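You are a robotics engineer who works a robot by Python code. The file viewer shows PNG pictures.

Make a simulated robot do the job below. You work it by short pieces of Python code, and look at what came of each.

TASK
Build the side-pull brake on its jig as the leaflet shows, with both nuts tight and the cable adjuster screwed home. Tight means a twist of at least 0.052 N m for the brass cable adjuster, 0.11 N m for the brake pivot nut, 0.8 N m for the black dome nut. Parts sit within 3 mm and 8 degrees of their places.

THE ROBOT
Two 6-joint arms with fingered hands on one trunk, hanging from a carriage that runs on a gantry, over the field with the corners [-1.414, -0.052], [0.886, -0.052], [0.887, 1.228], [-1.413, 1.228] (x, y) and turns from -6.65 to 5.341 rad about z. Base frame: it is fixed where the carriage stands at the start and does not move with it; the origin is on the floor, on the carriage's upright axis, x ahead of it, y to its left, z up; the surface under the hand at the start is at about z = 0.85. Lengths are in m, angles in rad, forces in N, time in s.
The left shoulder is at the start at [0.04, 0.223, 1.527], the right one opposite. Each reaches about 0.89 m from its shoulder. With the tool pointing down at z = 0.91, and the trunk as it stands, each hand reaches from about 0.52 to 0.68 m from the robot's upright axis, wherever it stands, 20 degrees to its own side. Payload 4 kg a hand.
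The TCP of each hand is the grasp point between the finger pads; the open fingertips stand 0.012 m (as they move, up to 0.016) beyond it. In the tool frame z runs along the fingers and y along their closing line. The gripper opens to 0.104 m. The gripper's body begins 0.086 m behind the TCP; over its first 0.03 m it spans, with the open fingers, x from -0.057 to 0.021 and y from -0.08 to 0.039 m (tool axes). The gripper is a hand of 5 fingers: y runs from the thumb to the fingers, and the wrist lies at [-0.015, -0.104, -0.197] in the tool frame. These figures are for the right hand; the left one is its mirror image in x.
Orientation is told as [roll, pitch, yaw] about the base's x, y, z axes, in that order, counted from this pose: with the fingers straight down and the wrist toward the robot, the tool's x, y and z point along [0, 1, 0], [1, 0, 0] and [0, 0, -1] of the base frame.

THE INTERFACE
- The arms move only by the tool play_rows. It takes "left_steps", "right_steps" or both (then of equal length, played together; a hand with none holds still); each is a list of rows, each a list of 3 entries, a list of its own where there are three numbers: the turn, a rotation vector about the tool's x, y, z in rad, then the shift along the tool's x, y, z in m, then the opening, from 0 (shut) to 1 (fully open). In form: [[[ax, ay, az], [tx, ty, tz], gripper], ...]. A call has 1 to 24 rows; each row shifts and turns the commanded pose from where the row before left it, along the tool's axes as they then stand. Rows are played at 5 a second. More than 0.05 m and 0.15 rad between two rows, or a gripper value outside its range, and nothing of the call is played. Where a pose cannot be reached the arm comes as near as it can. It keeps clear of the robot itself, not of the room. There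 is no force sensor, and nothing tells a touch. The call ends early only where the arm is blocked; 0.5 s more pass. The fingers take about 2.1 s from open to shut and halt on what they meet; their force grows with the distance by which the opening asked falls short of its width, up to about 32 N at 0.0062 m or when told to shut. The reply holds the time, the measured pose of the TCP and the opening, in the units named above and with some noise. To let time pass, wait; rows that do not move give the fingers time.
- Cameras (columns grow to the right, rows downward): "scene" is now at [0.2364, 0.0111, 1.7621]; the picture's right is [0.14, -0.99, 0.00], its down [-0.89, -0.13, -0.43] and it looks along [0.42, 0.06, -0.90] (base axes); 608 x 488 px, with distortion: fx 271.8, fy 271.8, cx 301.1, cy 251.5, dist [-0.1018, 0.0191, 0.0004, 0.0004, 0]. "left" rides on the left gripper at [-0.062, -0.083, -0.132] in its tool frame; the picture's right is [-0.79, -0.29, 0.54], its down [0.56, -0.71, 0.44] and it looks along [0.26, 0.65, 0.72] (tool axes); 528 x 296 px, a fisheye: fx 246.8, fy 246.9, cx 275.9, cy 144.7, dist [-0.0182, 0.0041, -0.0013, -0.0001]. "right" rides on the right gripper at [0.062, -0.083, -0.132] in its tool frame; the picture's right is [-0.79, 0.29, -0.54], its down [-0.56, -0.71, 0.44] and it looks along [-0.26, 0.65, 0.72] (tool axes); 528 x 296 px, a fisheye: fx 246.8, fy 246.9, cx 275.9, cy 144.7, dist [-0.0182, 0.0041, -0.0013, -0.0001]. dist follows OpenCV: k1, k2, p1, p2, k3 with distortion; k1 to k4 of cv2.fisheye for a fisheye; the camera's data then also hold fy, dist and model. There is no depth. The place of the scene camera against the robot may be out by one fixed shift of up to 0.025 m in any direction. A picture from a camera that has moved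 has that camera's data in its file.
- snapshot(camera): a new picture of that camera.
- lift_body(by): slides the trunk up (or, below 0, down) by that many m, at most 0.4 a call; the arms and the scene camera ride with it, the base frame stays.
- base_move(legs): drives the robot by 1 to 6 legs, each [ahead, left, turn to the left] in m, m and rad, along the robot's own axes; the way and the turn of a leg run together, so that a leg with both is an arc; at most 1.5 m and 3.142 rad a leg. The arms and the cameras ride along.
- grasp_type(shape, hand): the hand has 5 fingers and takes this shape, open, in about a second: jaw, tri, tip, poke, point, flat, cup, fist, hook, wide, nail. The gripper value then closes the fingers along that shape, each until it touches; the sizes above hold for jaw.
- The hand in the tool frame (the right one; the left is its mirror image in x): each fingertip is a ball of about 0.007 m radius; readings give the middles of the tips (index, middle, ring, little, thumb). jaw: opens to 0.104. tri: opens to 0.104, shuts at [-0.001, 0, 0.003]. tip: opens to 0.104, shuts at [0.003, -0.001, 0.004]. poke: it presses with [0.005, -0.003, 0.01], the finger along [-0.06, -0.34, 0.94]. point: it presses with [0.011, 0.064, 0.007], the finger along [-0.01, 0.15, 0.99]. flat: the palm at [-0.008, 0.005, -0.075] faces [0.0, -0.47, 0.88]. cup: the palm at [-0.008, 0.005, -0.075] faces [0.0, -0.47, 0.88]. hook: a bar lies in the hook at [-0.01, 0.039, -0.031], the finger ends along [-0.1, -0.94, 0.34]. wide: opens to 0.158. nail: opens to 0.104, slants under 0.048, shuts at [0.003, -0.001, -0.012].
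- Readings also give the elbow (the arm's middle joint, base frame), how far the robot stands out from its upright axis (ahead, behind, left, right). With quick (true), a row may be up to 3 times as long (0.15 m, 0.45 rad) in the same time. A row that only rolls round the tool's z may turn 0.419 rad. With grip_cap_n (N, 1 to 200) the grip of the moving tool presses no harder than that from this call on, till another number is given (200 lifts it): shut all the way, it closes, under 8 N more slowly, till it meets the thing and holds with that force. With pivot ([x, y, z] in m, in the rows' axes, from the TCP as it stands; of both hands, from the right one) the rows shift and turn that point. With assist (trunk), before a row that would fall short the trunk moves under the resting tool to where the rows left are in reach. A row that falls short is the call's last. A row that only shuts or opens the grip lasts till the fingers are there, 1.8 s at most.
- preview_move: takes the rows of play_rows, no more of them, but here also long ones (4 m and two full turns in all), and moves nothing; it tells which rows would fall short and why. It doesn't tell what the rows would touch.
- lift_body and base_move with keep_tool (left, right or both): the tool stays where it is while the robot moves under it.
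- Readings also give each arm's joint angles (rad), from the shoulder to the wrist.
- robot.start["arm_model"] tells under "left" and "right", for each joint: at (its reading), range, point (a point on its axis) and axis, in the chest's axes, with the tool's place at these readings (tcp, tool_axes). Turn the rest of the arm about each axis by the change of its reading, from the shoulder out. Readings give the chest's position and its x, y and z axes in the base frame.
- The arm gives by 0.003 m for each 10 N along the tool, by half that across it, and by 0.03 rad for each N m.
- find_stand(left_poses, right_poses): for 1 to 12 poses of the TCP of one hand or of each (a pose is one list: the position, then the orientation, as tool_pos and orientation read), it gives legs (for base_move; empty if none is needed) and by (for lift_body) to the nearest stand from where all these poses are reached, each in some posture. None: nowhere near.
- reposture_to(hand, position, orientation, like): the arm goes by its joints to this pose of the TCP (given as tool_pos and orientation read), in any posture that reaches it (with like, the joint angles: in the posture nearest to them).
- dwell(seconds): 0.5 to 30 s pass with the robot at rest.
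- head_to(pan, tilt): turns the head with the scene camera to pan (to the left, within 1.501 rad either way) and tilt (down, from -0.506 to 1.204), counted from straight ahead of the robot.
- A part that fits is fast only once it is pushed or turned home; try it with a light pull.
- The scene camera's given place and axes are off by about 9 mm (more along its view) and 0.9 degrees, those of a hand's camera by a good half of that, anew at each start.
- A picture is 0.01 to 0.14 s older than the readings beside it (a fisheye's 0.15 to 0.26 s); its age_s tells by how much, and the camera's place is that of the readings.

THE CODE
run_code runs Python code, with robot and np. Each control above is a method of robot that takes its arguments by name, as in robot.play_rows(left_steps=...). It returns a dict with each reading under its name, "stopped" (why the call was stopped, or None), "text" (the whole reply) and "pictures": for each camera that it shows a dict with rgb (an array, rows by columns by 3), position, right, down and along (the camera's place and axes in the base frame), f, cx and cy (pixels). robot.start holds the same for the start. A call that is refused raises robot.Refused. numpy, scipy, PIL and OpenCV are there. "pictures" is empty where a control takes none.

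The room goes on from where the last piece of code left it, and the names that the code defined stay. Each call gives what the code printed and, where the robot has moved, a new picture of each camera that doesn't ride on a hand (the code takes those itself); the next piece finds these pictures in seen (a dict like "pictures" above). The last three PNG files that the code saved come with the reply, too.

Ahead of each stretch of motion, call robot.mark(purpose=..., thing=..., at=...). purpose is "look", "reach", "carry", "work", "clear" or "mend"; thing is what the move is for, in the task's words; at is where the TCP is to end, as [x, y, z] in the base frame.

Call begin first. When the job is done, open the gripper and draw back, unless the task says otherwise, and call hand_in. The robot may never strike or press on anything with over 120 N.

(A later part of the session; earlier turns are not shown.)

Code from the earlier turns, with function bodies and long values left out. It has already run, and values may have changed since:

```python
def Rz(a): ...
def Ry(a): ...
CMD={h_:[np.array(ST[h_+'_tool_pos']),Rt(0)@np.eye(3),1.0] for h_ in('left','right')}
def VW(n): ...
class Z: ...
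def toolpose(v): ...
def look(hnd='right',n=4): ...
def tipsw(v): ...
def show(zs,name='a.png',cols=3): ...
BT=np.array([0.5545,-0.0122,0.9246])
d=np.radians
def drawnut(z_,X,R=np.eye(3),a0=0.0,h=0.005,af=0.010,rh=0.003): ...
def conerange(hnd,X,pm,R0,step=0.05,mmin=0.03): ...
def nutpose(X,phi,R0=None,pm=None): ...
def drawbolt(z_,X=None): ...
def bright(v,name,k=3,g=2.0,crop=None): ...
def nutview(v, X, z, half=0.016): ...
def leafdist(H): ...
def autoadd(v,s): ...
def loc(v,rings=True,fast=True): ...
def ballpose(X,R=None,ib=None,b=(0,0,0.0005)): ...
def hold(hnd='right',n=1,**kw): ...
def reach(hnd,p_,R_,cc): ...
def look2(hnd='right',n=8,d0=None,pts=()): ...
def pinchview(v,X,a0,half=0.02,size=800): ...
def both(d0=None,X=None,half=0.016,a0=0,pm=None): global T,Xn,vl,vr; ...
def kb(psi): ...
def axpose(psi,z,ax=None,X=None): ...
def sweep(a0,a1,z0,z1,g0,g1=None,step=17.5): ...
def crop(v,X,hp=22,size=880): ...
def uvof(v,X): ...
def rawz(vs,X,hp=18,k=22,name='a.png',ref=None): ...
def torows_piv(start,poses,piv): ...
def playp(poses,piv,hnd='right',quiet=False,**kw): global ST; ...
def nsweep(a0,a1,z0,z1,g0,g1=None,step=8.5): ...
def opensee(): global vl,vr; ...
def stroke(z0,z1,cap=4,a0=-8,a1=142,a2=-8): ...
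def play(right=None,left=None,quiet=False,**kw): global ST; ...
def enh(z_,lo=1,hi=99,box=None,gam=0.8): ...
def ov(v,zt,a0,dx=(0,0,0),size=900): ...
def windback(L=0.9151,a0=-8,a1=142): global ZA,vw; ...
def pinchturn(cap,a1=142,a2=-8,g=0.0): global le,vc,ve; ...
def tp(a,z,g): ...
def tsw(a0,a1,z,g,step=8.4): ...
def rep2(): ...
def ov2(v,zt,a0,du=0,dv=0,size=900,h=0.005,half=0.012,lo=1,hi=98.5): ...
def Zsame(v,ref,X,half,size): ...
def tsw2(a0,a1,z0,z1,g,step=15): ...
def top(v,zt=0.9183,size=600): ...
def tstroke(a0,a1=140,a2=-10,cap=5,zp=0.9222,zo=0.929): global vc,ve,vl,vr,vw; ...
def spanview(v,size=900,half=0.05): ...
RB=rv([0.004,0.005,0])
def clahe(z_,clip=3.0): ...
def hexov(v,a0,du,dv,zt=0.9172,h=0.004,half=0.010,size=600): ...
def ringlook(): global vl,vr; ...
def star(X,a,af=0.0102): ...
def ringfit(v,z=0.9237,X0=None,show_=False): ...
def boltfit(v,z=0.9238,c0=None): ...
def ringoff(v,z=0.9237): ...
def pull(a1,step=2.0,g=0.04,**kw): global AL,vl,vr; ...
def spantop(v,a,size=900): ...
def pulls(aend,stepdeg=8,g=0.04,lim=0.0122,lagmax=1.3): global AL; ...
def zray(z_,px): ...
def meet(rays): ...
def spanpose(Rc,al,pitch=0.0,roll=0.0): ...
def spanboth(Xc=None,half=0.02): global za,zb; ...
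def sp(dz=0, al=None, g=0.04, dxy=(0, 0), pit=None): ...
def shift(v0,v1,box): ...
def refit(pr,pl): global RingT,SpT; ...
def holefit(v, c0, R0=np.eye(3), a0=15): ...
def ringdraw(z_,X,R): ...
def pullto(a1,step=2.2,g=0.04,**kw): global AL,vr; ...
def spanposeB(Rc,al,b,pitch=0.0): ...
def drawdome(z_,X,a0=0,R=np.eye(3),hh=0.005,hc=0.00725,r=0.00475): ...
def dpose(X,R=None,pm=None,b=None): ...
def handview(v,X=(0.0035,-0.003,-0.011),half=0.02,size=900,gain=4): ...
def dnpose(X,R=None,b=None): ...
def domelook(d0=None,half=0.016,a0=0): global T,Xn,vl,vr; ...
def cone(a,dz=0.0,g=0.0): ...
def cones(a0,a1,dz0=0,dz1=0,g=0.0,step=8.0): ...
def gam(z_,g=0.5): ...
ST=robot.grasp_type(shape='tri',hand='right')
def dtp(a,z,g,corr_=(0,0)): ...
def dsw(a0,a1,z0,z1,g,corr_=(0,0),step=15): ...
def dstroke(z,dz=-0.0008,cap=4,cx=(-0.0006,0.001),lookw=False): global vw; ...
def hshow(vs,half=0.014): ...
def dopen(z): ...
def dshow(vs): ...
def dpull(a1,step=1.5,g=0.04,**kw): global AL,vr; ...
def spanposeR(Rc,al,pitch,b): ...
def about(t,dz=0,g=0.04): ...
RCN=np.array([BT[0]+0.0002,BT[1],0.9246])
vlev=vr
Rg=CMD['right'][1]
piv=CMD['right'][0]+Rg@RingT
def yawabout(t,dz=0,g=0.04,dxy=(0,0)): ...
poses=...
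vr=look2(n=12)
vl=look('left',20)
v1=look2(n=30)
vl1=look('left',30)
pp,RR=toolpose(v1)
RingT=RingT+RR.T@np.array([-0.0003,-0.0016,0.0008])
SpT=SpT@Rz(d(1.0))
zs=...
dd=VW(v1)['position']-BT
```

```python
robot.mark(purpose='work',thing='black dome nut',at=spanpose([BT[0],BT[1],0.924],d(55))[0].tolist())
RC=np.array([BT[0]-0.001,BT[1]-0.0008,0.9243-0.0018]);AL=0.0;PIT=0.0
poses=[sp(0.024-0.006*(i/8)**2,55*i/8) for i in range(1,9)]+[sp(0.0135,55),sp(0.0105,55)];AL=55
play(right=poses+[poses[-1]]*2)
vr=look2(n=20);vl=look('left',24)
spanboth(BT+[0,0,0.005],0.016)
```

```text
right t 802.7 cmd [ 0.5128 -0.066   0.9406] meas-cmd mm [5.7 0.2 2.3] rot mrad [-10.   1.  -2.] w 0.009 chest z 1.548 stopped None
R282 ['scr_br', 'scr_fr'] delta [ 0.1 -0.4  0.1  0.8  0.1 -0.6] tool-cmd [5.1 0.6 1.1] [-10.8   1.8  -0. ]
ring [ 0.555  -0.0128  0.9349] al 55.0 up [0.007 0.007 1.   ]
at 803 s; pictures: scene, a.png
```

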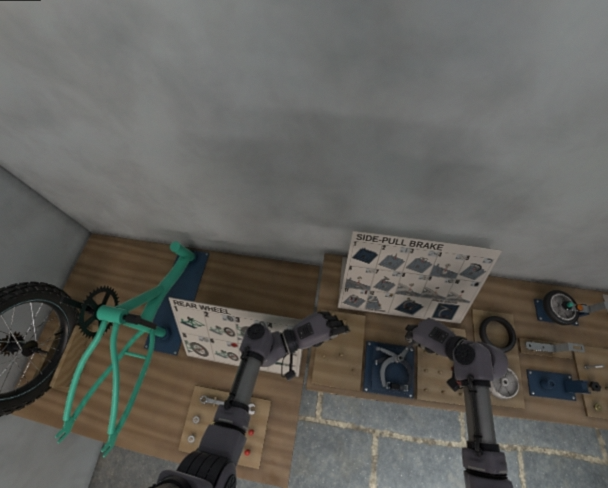

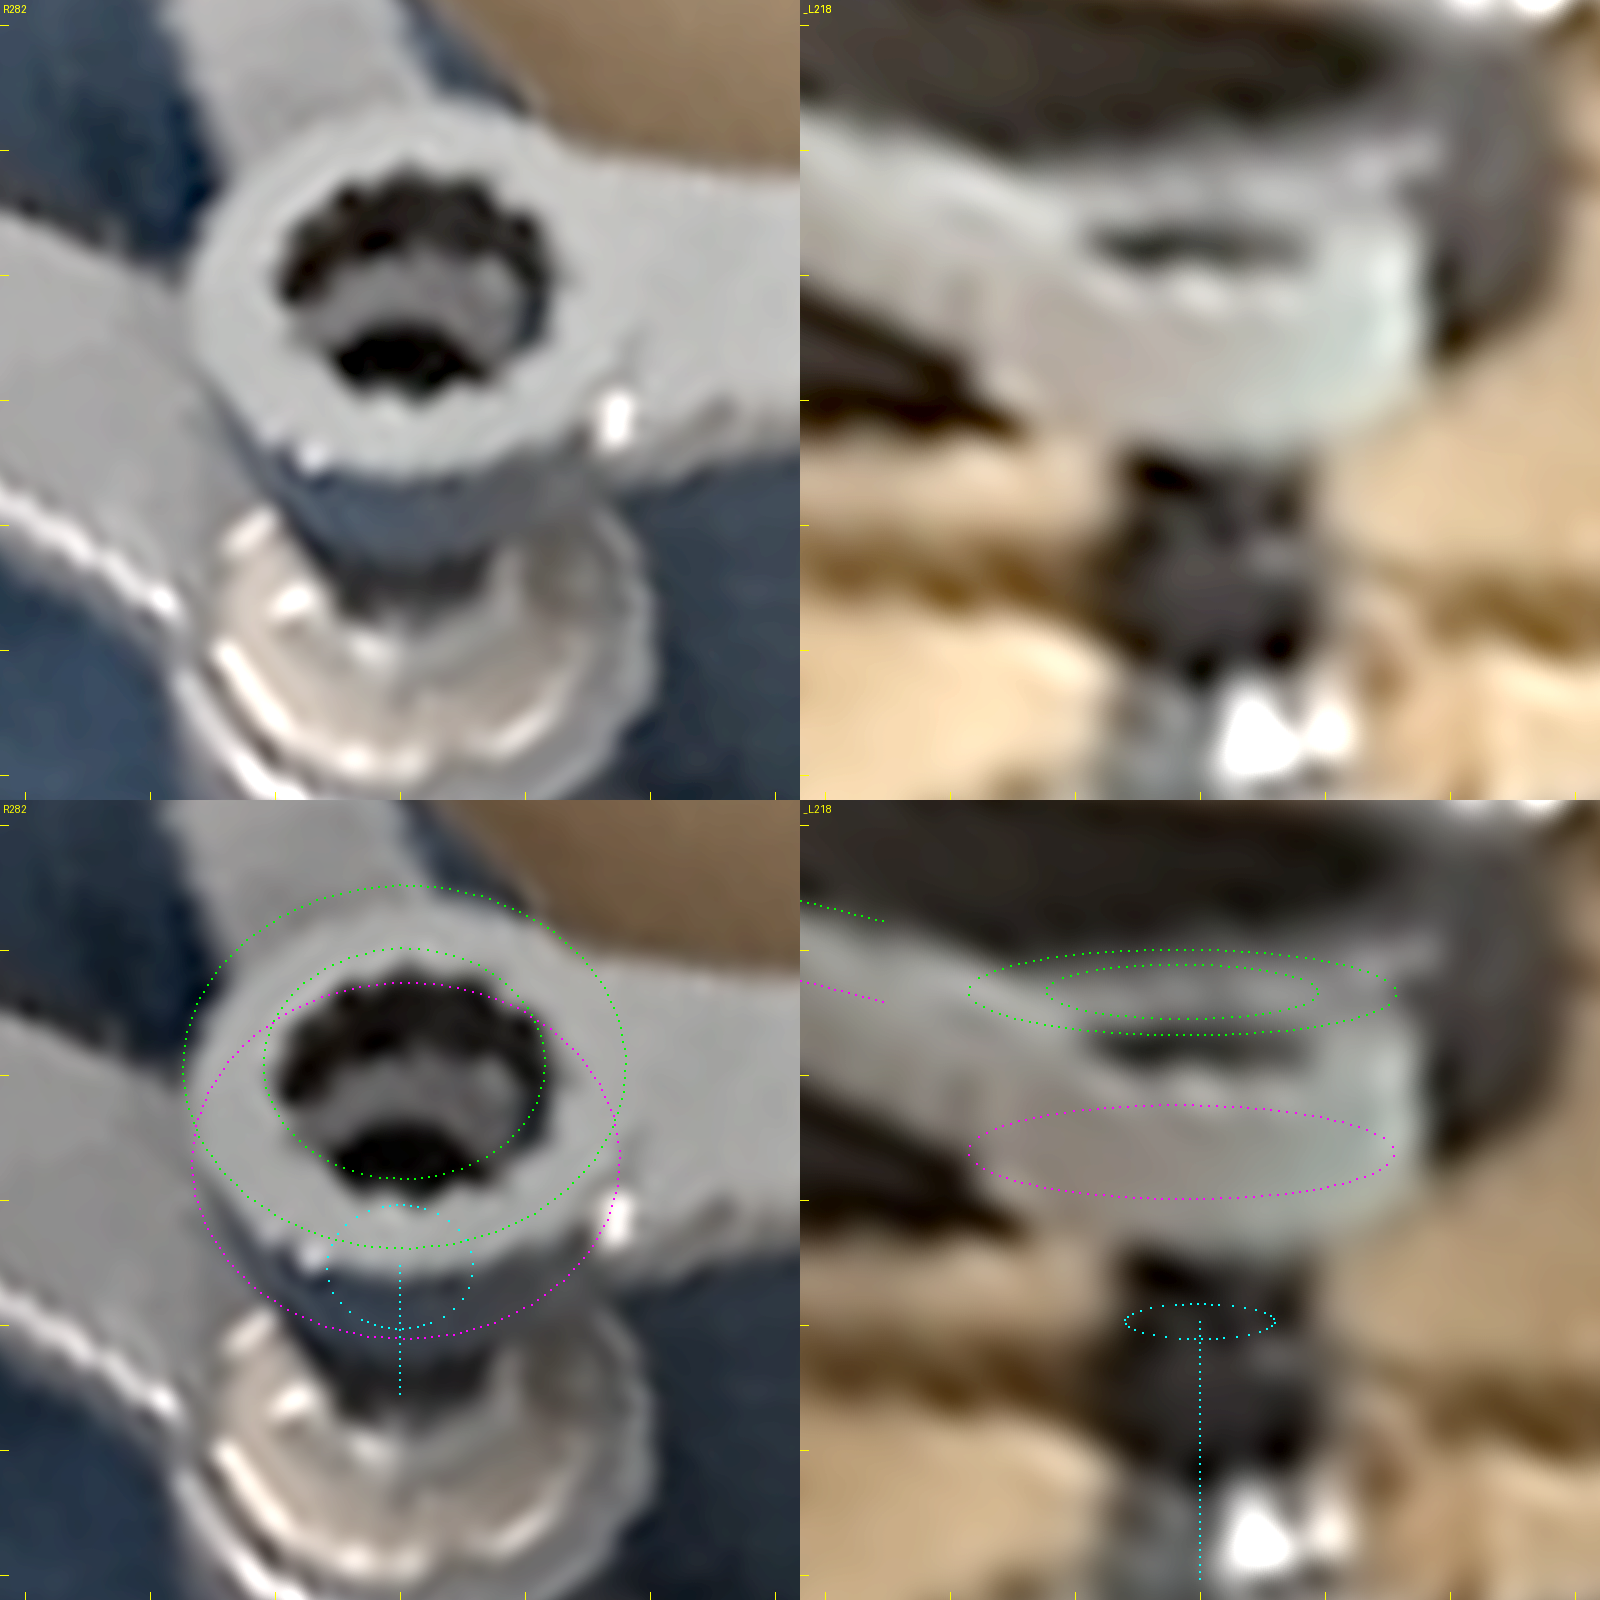

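```python
import inspect
vl=look('left',8);vr=look2(n=10);spanboth(BT+[0,0,0.003],0.02)
print(ST['right_fingertips'],ST['right_width'])
```

```text
R283 ['scr_br', 'scr_fr'] delta [ 0.1 -0.4  0.1  0.8  0.1 -0.6] tool-cmd [5.1 0.6 1.1] [-10.8   1.8  -0. ]
ring [ 0.555  -0.0128  0.9349] al 55.0 up [0.007 0.007 1.   ]
[[0.0063, 0.01, 0.0027], [-0.0102, 0.0095, 0.0027], [-0.0267, -0.0046, -0.0663], [-0.0431, -0.0059, -0.0703], [-0.0007, -0.01, 0.003]] 0.009
at 803 s; pictures: a.png
```

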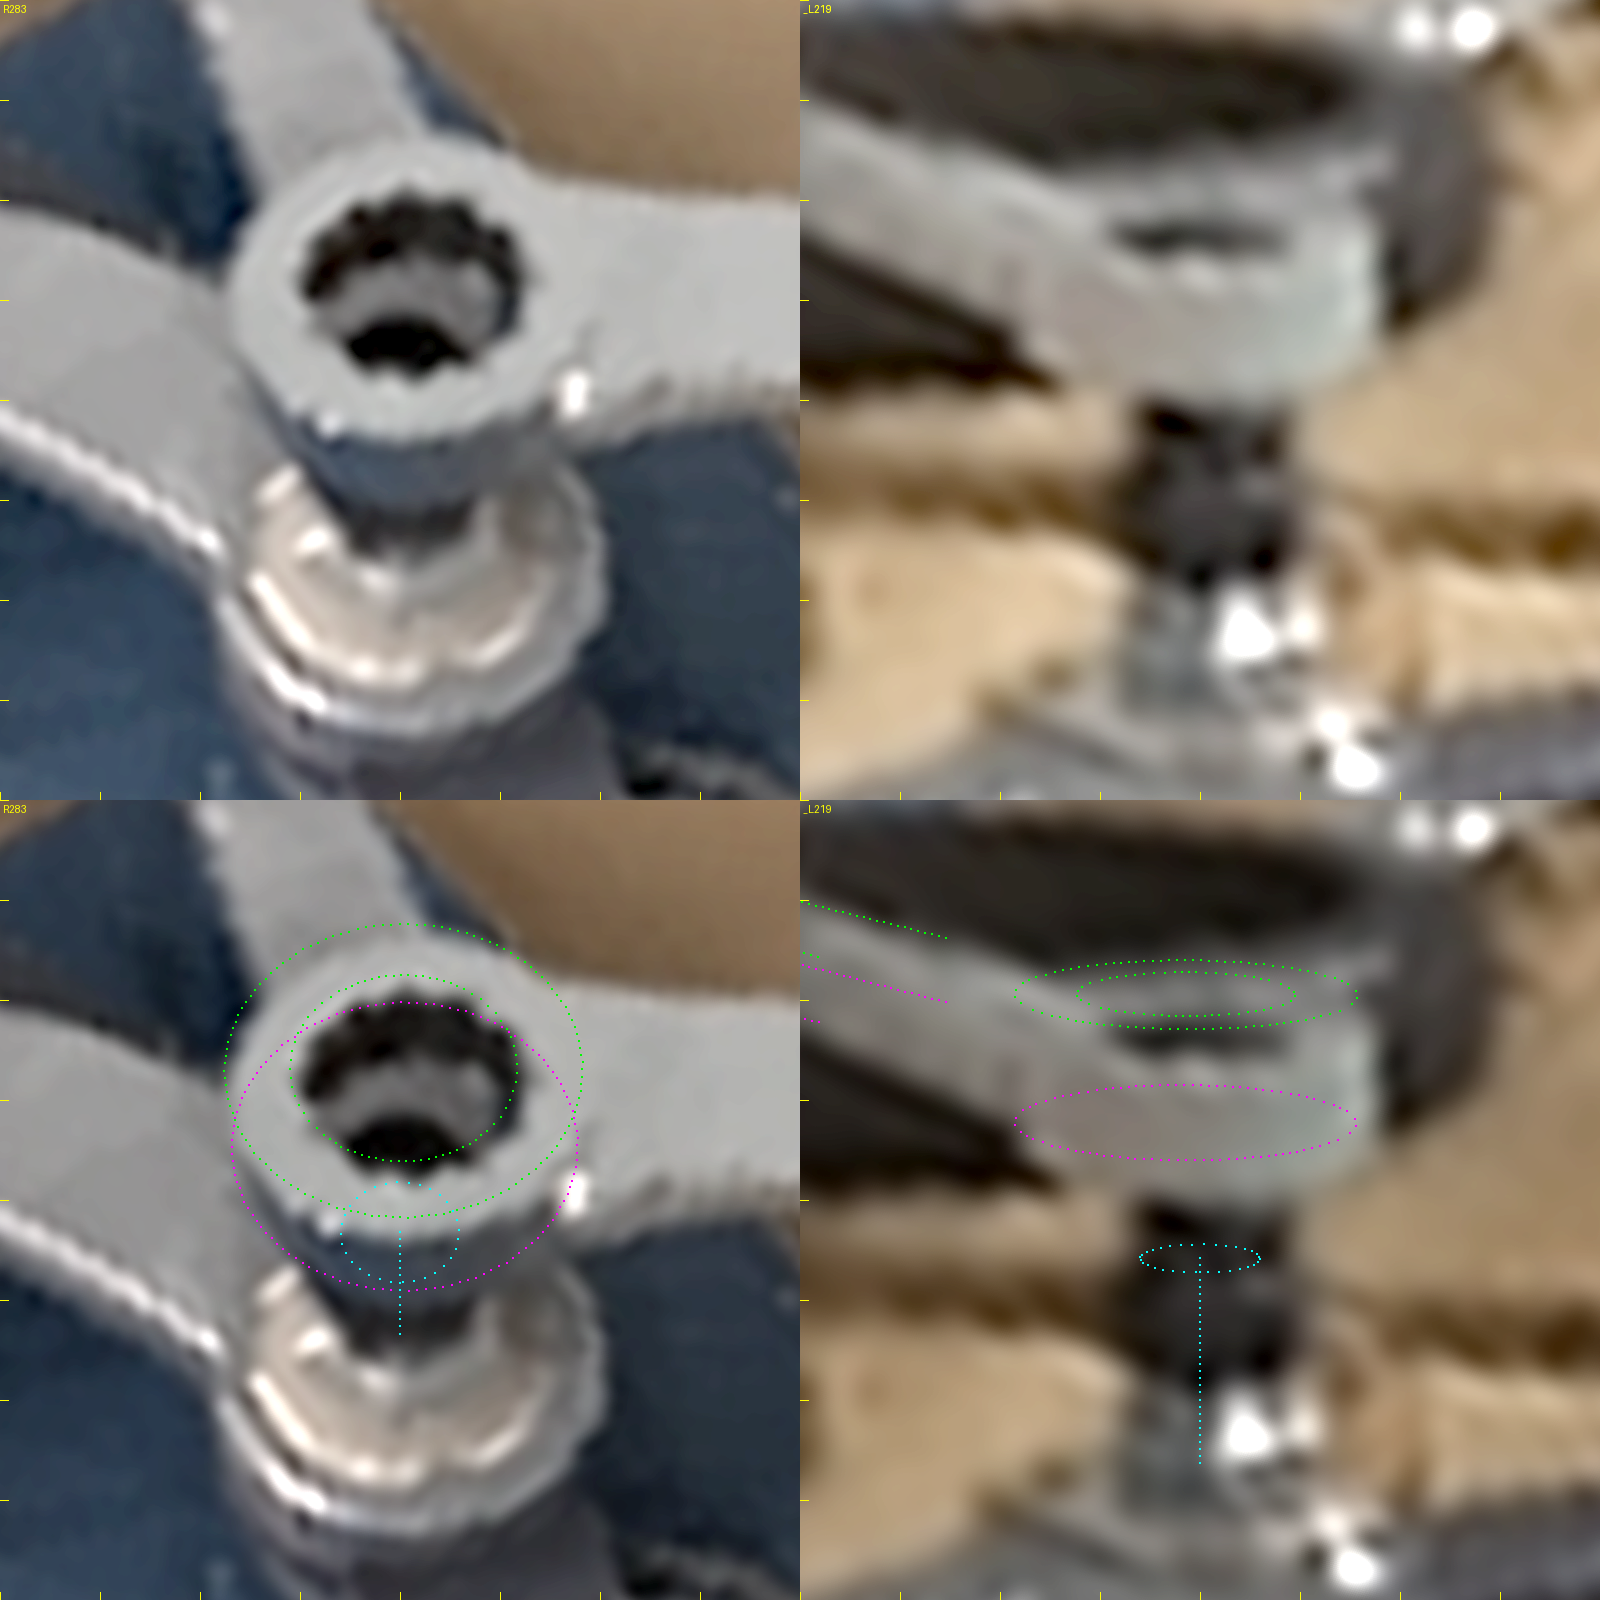

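```python
robot.mark(purpose='work',thing='black dome nut',at=[float(x) for x in sp(0.0025)[0]])
RC=RC+np.array([0.0002,0.0007,0.0025])
play(right=[sp(z) for z in (0.007,0.0055,0.004,0.003,0.002,0.001,0.0,0.0,0.0)],quiet=True)
vl=look('left',8);vr=look2(n=10);spanboth(BT,0.02)
print(ST['right_fingertips'],ST['right_width'])
```

```text
R284 ['scr_br', 'scr_fr'] delta [ 0.1  0.1 -0.3 -0.2 -0.  -0.4] tool-cmd [4.9 0.1 0.9] [-9.7  1.2  0.3]
ring [ 0.555  -0.0126  0.9268] al 55.0 up [0.006 0.006 1.   ]
[[0.0063, 0.01, 0.0027], [-0.0101, 0.0096, 0.004], [-0.0267, -0.0046, -0.0663], [-0.0431, -0.0059, -0.0703], [0.0002, -0.0106, 0.0016]] 0.0087
at 805 s; pictures: scene, a.png
```

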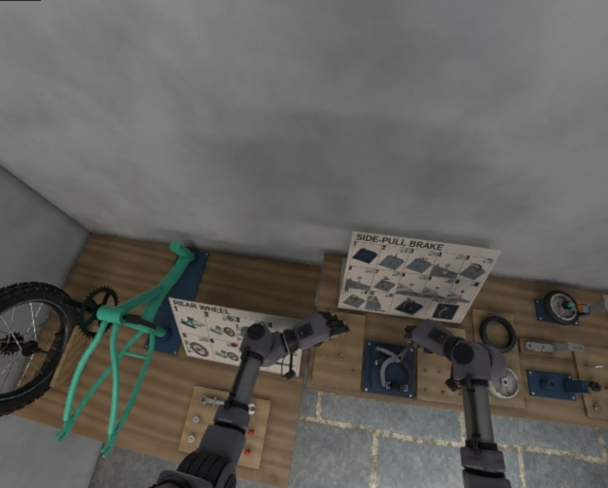

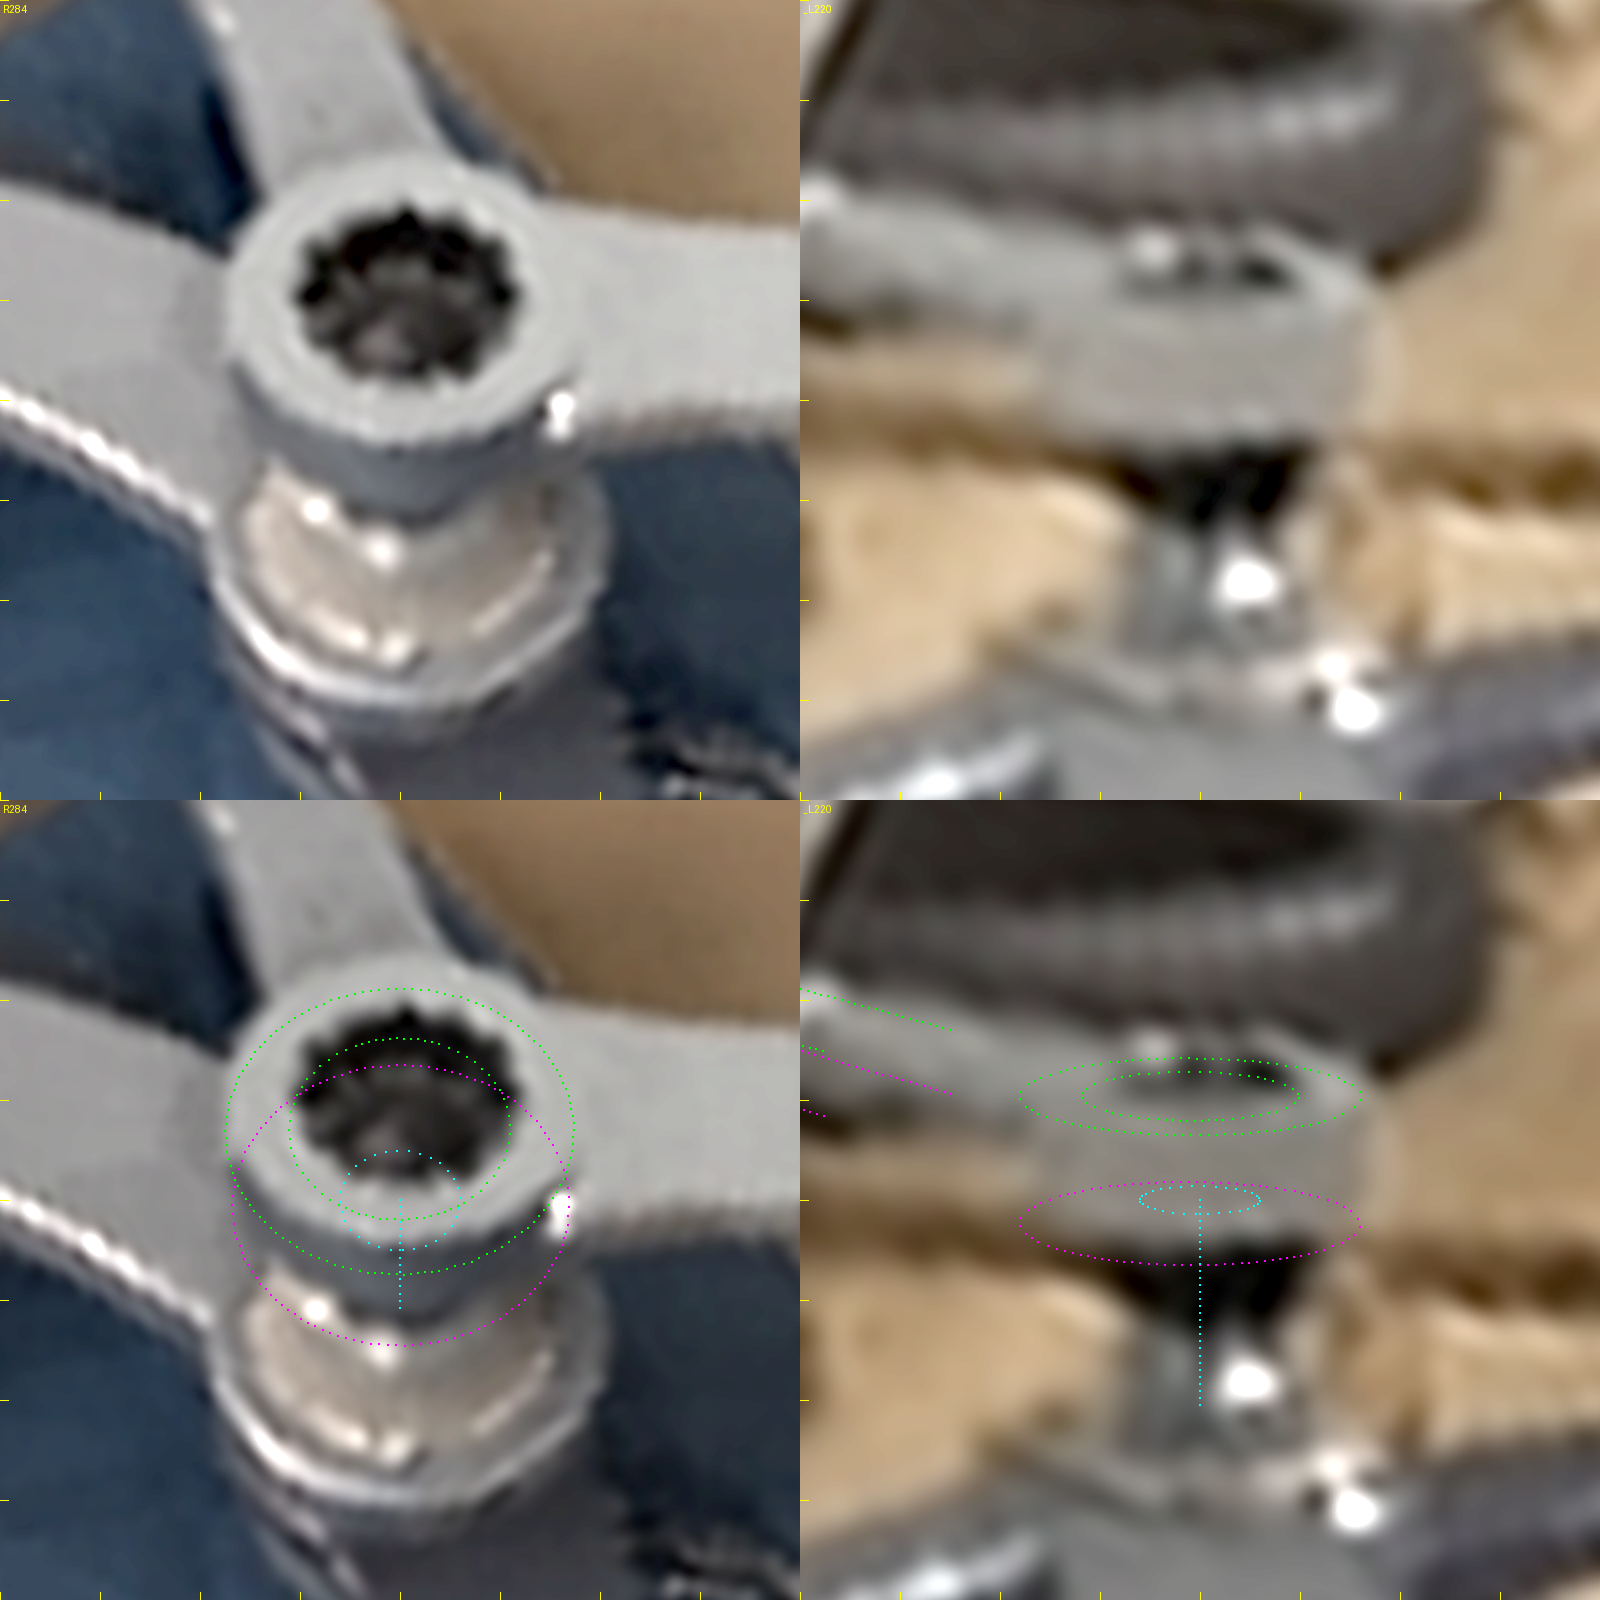

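```python
PH=[(AL,vr)];LV=[vl]
for al in (52,49):
    dpull(al,step=1.0);vl=look('left',6);LV.append(vl)
show([gam(Z(v,BT,0.02,'side',530),0.8) for a,v in PH]+[enh(Zsame(v,'L140',BT,0.02,530),0.5,99.5) for v in LV],cols=3)
```

```text
R285 ['scr_br', 'scr_fr'] delta [ 0.2 -0.4  1.2  1.   0.1 -1.2] tool-cmd [ 4.9 -0.8  1.2] [-8.8  0.2  3.9]
   al 52.0 lag 1.68 (read 0.88) radial -0.14 z 1.2 yaw 3.9 (read 2.7) tips y [ 10.    9.6 -10.6] z [2.7 4.  1.6] w 0.0087
R286 ['scr_br', 'scr_fr'] delta [ 0.3  0.2  1.4 -0.4  0.4 -1. ] tool-cmd [ 4.7 -0.1  1.6] [-6.7  3.2  1.4]
   al 49.0 lag 1.00 (read 1.48) radial 0.28 z 1.6 yaw 1.4 (read -0.1) tips y [ 10.    9.6 -10.6] z [2.7 4.  1.6] w 0.0087
at 806 s; pictures: scene, a.png
```

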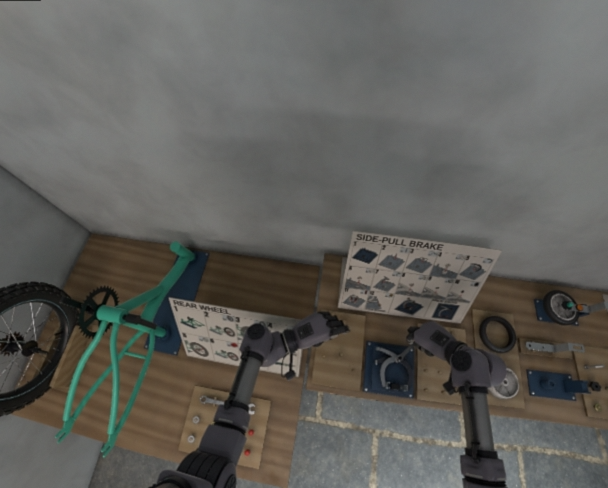

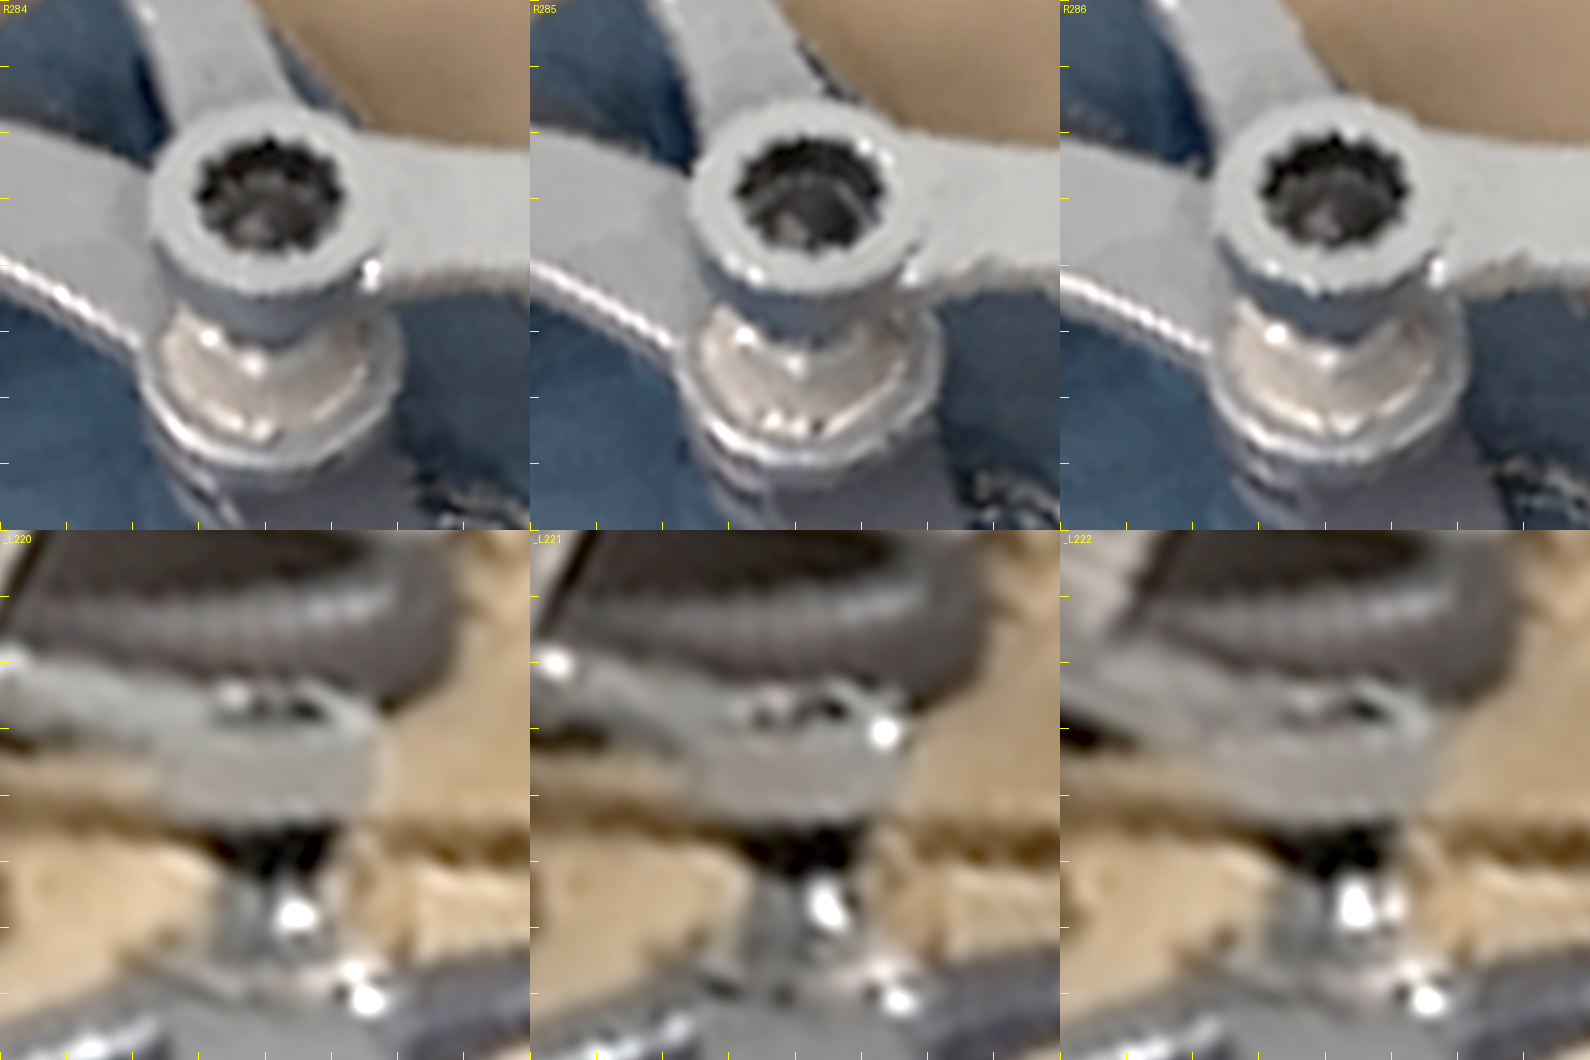

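```python
PH=[];LV=[]
for al in (46,43,40):
    lg,_=dpull(al,step=1.0);vl=look('left',6);LV.append(vl)
    if lg>2.3:break
show([gam(Z(v,BT,0.02,'side',530),0.8) for a,v in PH]+[enh(Zsame(v,'L140',BT,0.02,530),0.5,99.5) for v in LV],cols=len(LV))
```

```text
R287 ['scr_br', 'scr_fr'] delta [-0.3  0.3  1.4 -0.6 -0.8 -1.2] tool-cmd [ 4.7 -1.5  1.2] [-4.9 -0.4  5.6]
   al 46.0 lag 1.77 (read 1.51) radial -0.70 z 1.2 yaw 5.6 (read 4.2) tips y [ 10.    9.6 -10.6] z [2.7 4.  1.6] w 0.0087
R288 ['scr_br', 'scr_fr'] delta [ 0.2 -0.3  1.9  0.8 -0.1 -1.7] tool-cmd [ 4.1 -1.   2. ] [-4.4 -0.1  1.7]
   al 43.0 lag 0.97 (read 0.23) radial -0.79 z 2.0 yaw 1.7 (read -0.2) tips y [ 10.    9.6 -10.6] z [2.7 4.  1.6] w 0.0087
R289 ['scr_br', 'scr_fr'] delta [-0.2  0.2  0.5 -0.5 -0.5 -0.4] tool-cmd [ 5.2 -0.5  1.1] [-2.4 -0.9  3.7]
   al 40.0 lag 1.20 (read 1.10) radial 0.34 z 1.1 yaw 3.7 (read 3.2) tips y [ 10.    9.6 -10.6] z [2.7 4.  1.6] w 0.0087
at 809 s; pictures: scene, a.png
```

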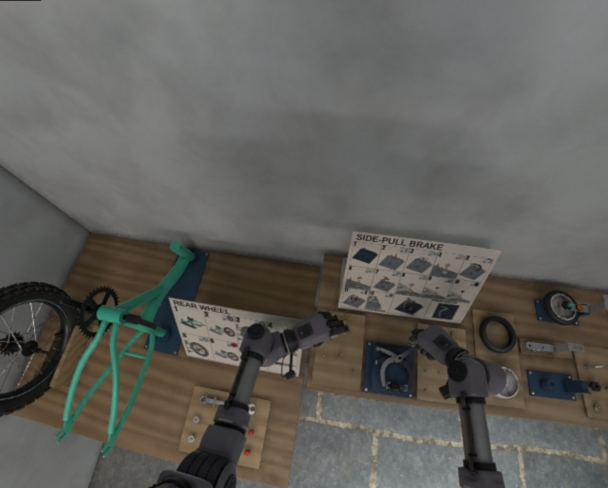

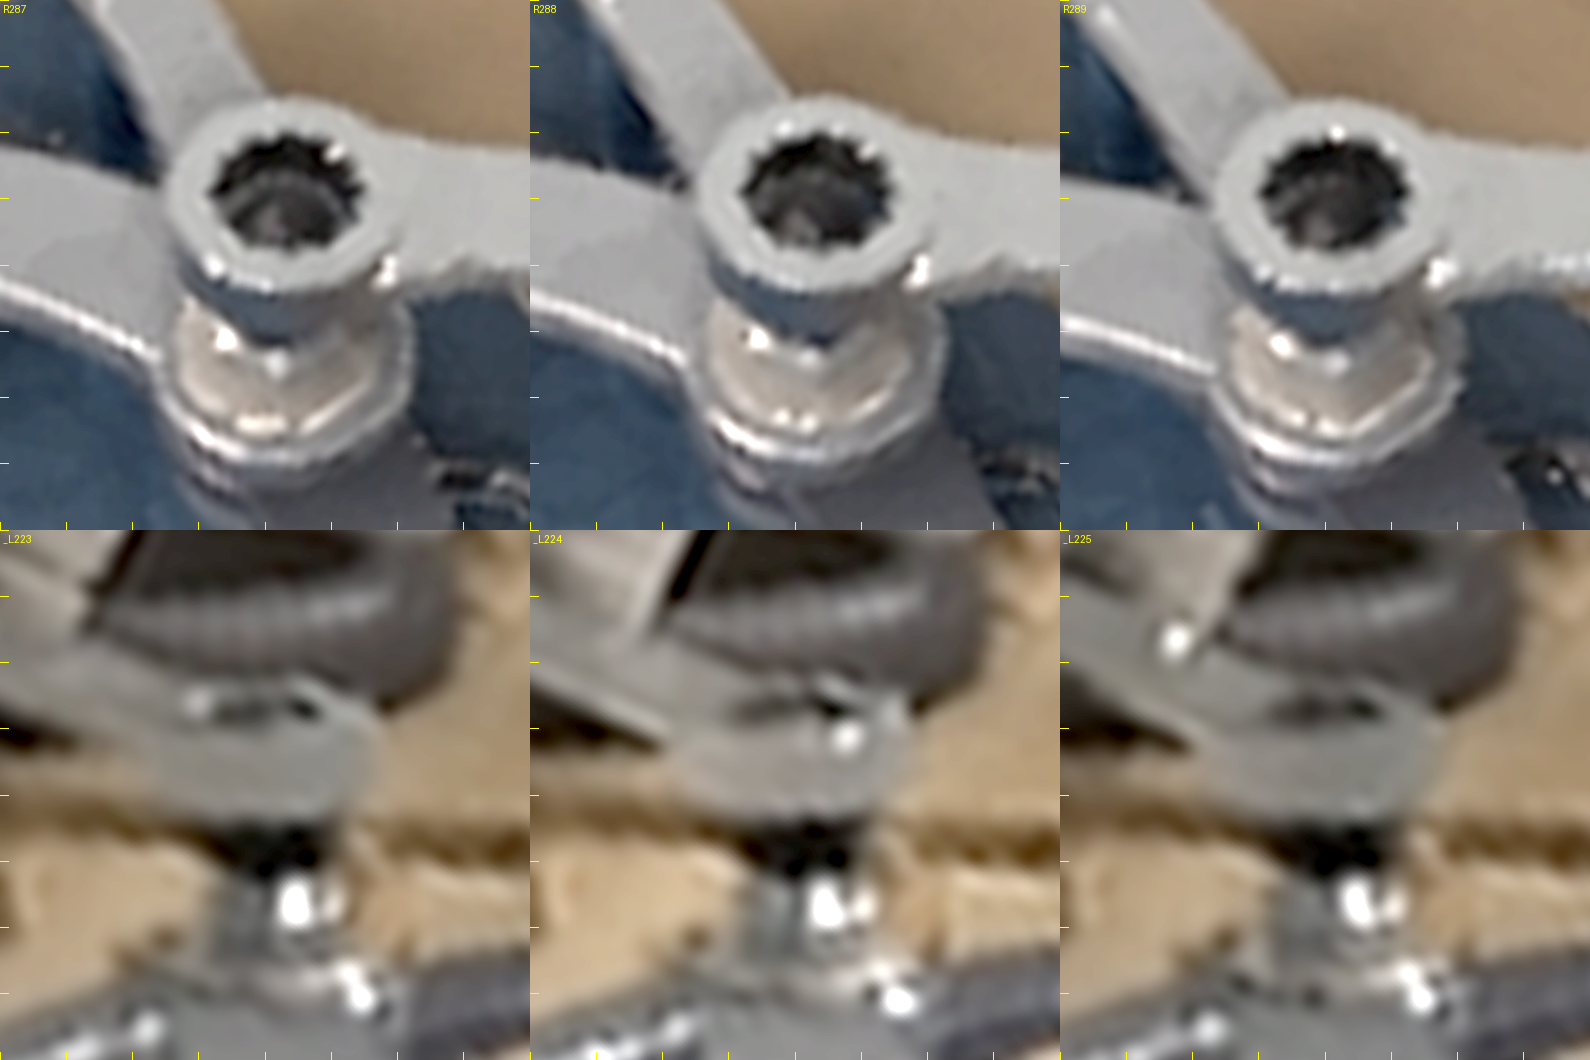

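```python
def dsearch(a1,p1,step=1.0):
    global AL,PIT,vr,vl
    n=max(1,int(np.ceil(abs(a1-AL)/step)));poses=[sp(0,AL+(a1-AL)*(i+1)/n,0.04,pit=PIT+(p1-PIT)*(i+1)/n) for i in range(n)]
    play(right=poses+[poses[-1]],quiet=True);AL=a1;PIT=p1
    r=dpull(a1);vl=look('left',6);LV.append(vl);return r
a=sp(0,40,pit=0);b=sp(0,40,pit=d(4))
print(a[0],b[0],a[0]+RB.T@a[1]@RingT if False else '',(RB.T@a[1])@RingT+a[0],(RB.T@b[1])@RingT+b[0])
```

```text
[ 0.5001 -0.0538  0.9327] [ 0.5005 -0.0534  0.9326]  [ 0.5496 -0.0125  0.9266] [ 0.5496 -0.0125  0.922 ]
at 809 s; pictures: none, as the robot has not moved
```

```python
PH=[];LV=[]
for al,p_ in ((37,1.2),(34,2.0),(31,2.8)):
    lg,_=dsearch(al,d(p_))
    if lg>2.3:break
def dshow2():show([gam(Z(v,BT,0.02,'side',530),0.8) for a,v in PH]+[enh(Zsame(v,'L140',BT,0.02,530),0.5,99.5) for v in LV],cols=len(LV))
dshow2()
```

```text
R290 ['scr_br', 'scr_fr'] delta [ 0.5  0.3  0.9 -0.7  0.8 -0.2] tool-cmd [4.7 0.  1.3] [-7.1 -0.8  0.9]
   al 37.0 lag 0.40 (read 1.46) radial 0.46 z 1.3 yaw 0.9 (read -0.0) tips y [ 10.    9.6 -10.6] z [2.7 4.  1.6] w 0.0087
R291 ['scr_br', 'scr_fr'] delta [-0.2  0.2  1.7 -0.5 -1.  -0.7] tool-cmd [ 4.1 -1.3  1.8] [-8.8  0.1  6.1]
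   al 34.0 lag 1.08 (read 0.40) radial -0.62 z 1.8 yaw 6.1 (read 4.4) tips y [ 10.    9.6 -10.6] z [2.7 4.  1.6] w 0.0087
R292 ['scr_br'] delta [ 0.4 -0.2  0.1  0.4  0.6 -0.4] tool-cmd [ 5.  -0.1  2.8] [-11.7  -0.2   1.2]
   al 31.0 lag 0.41 (read 0.73) radial 0.99 z 2.8 yaw 1.2 (read 1.2) tips y [ 10.    8.7 -11.3] z [2.7 3.8 1.9] w 0.0079
at 812 s; pictures: scene, a.png
```

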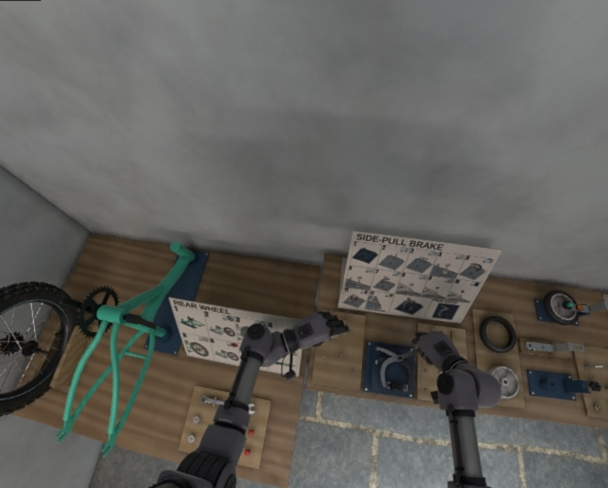

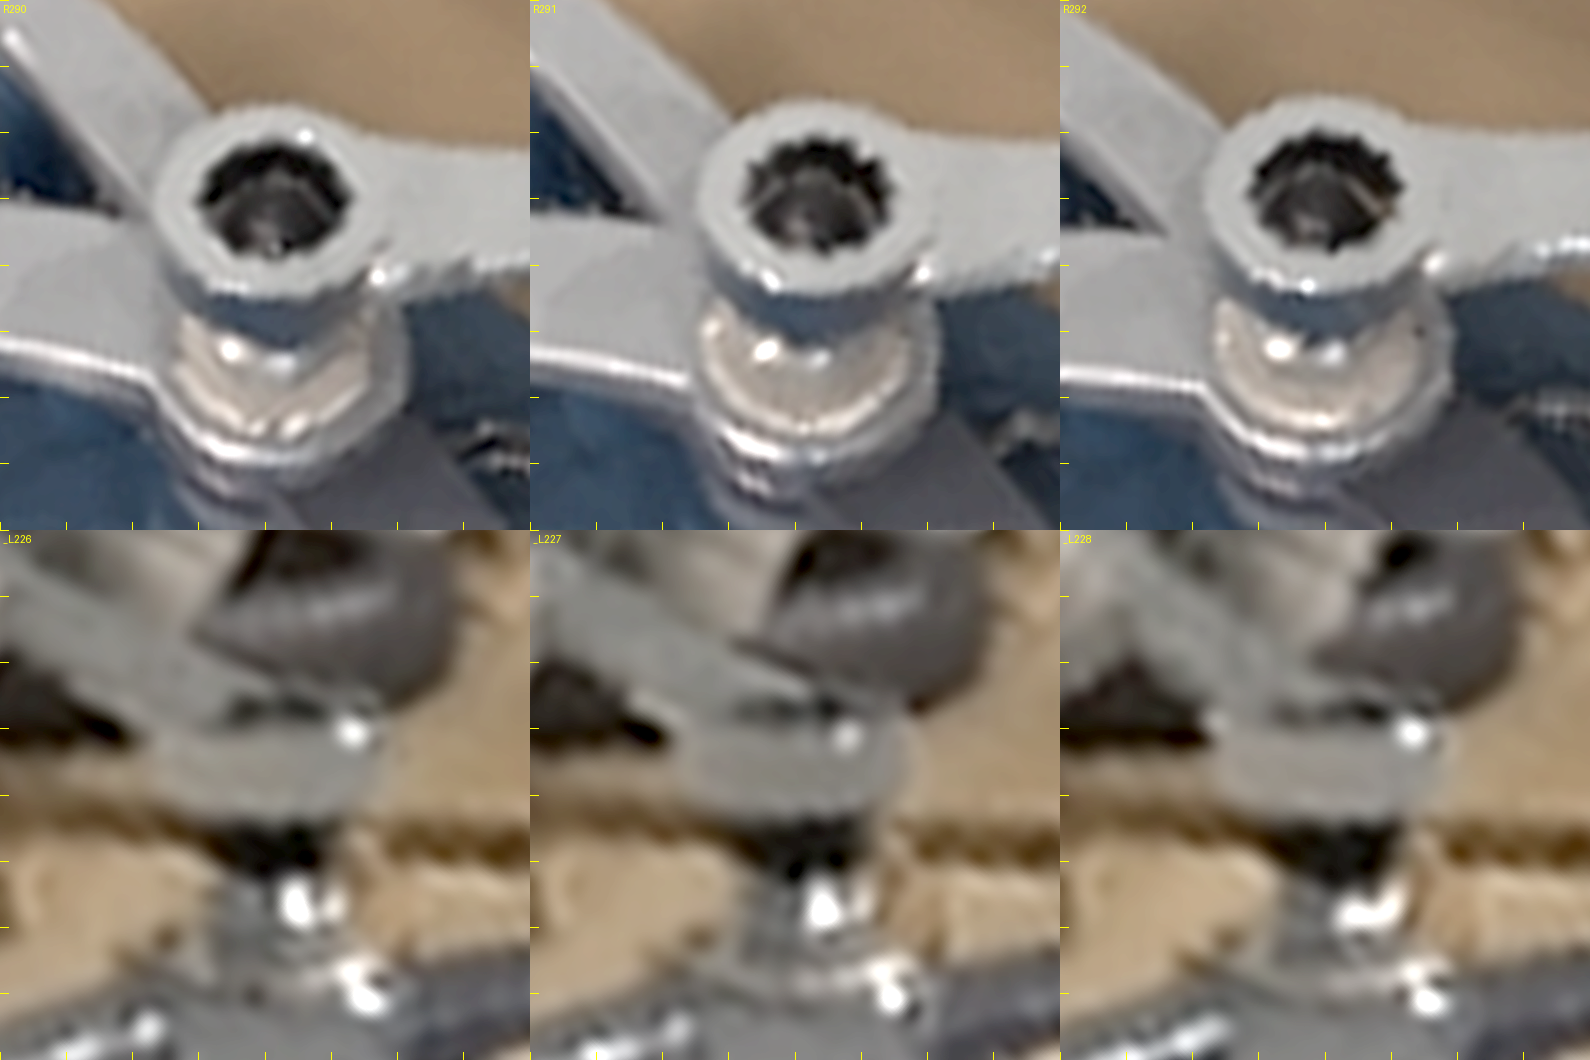

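```python
pp,RR=toolpose(vr)
zs=[]
for v in ('R283','R284','R289',vr):
    zs.append(gam(handview(v,[0.0,0,0.003],0.03,780,1.0),0.7))
show(zs,cols=2)
```

```text
at 812 s; pictures: a.png
```

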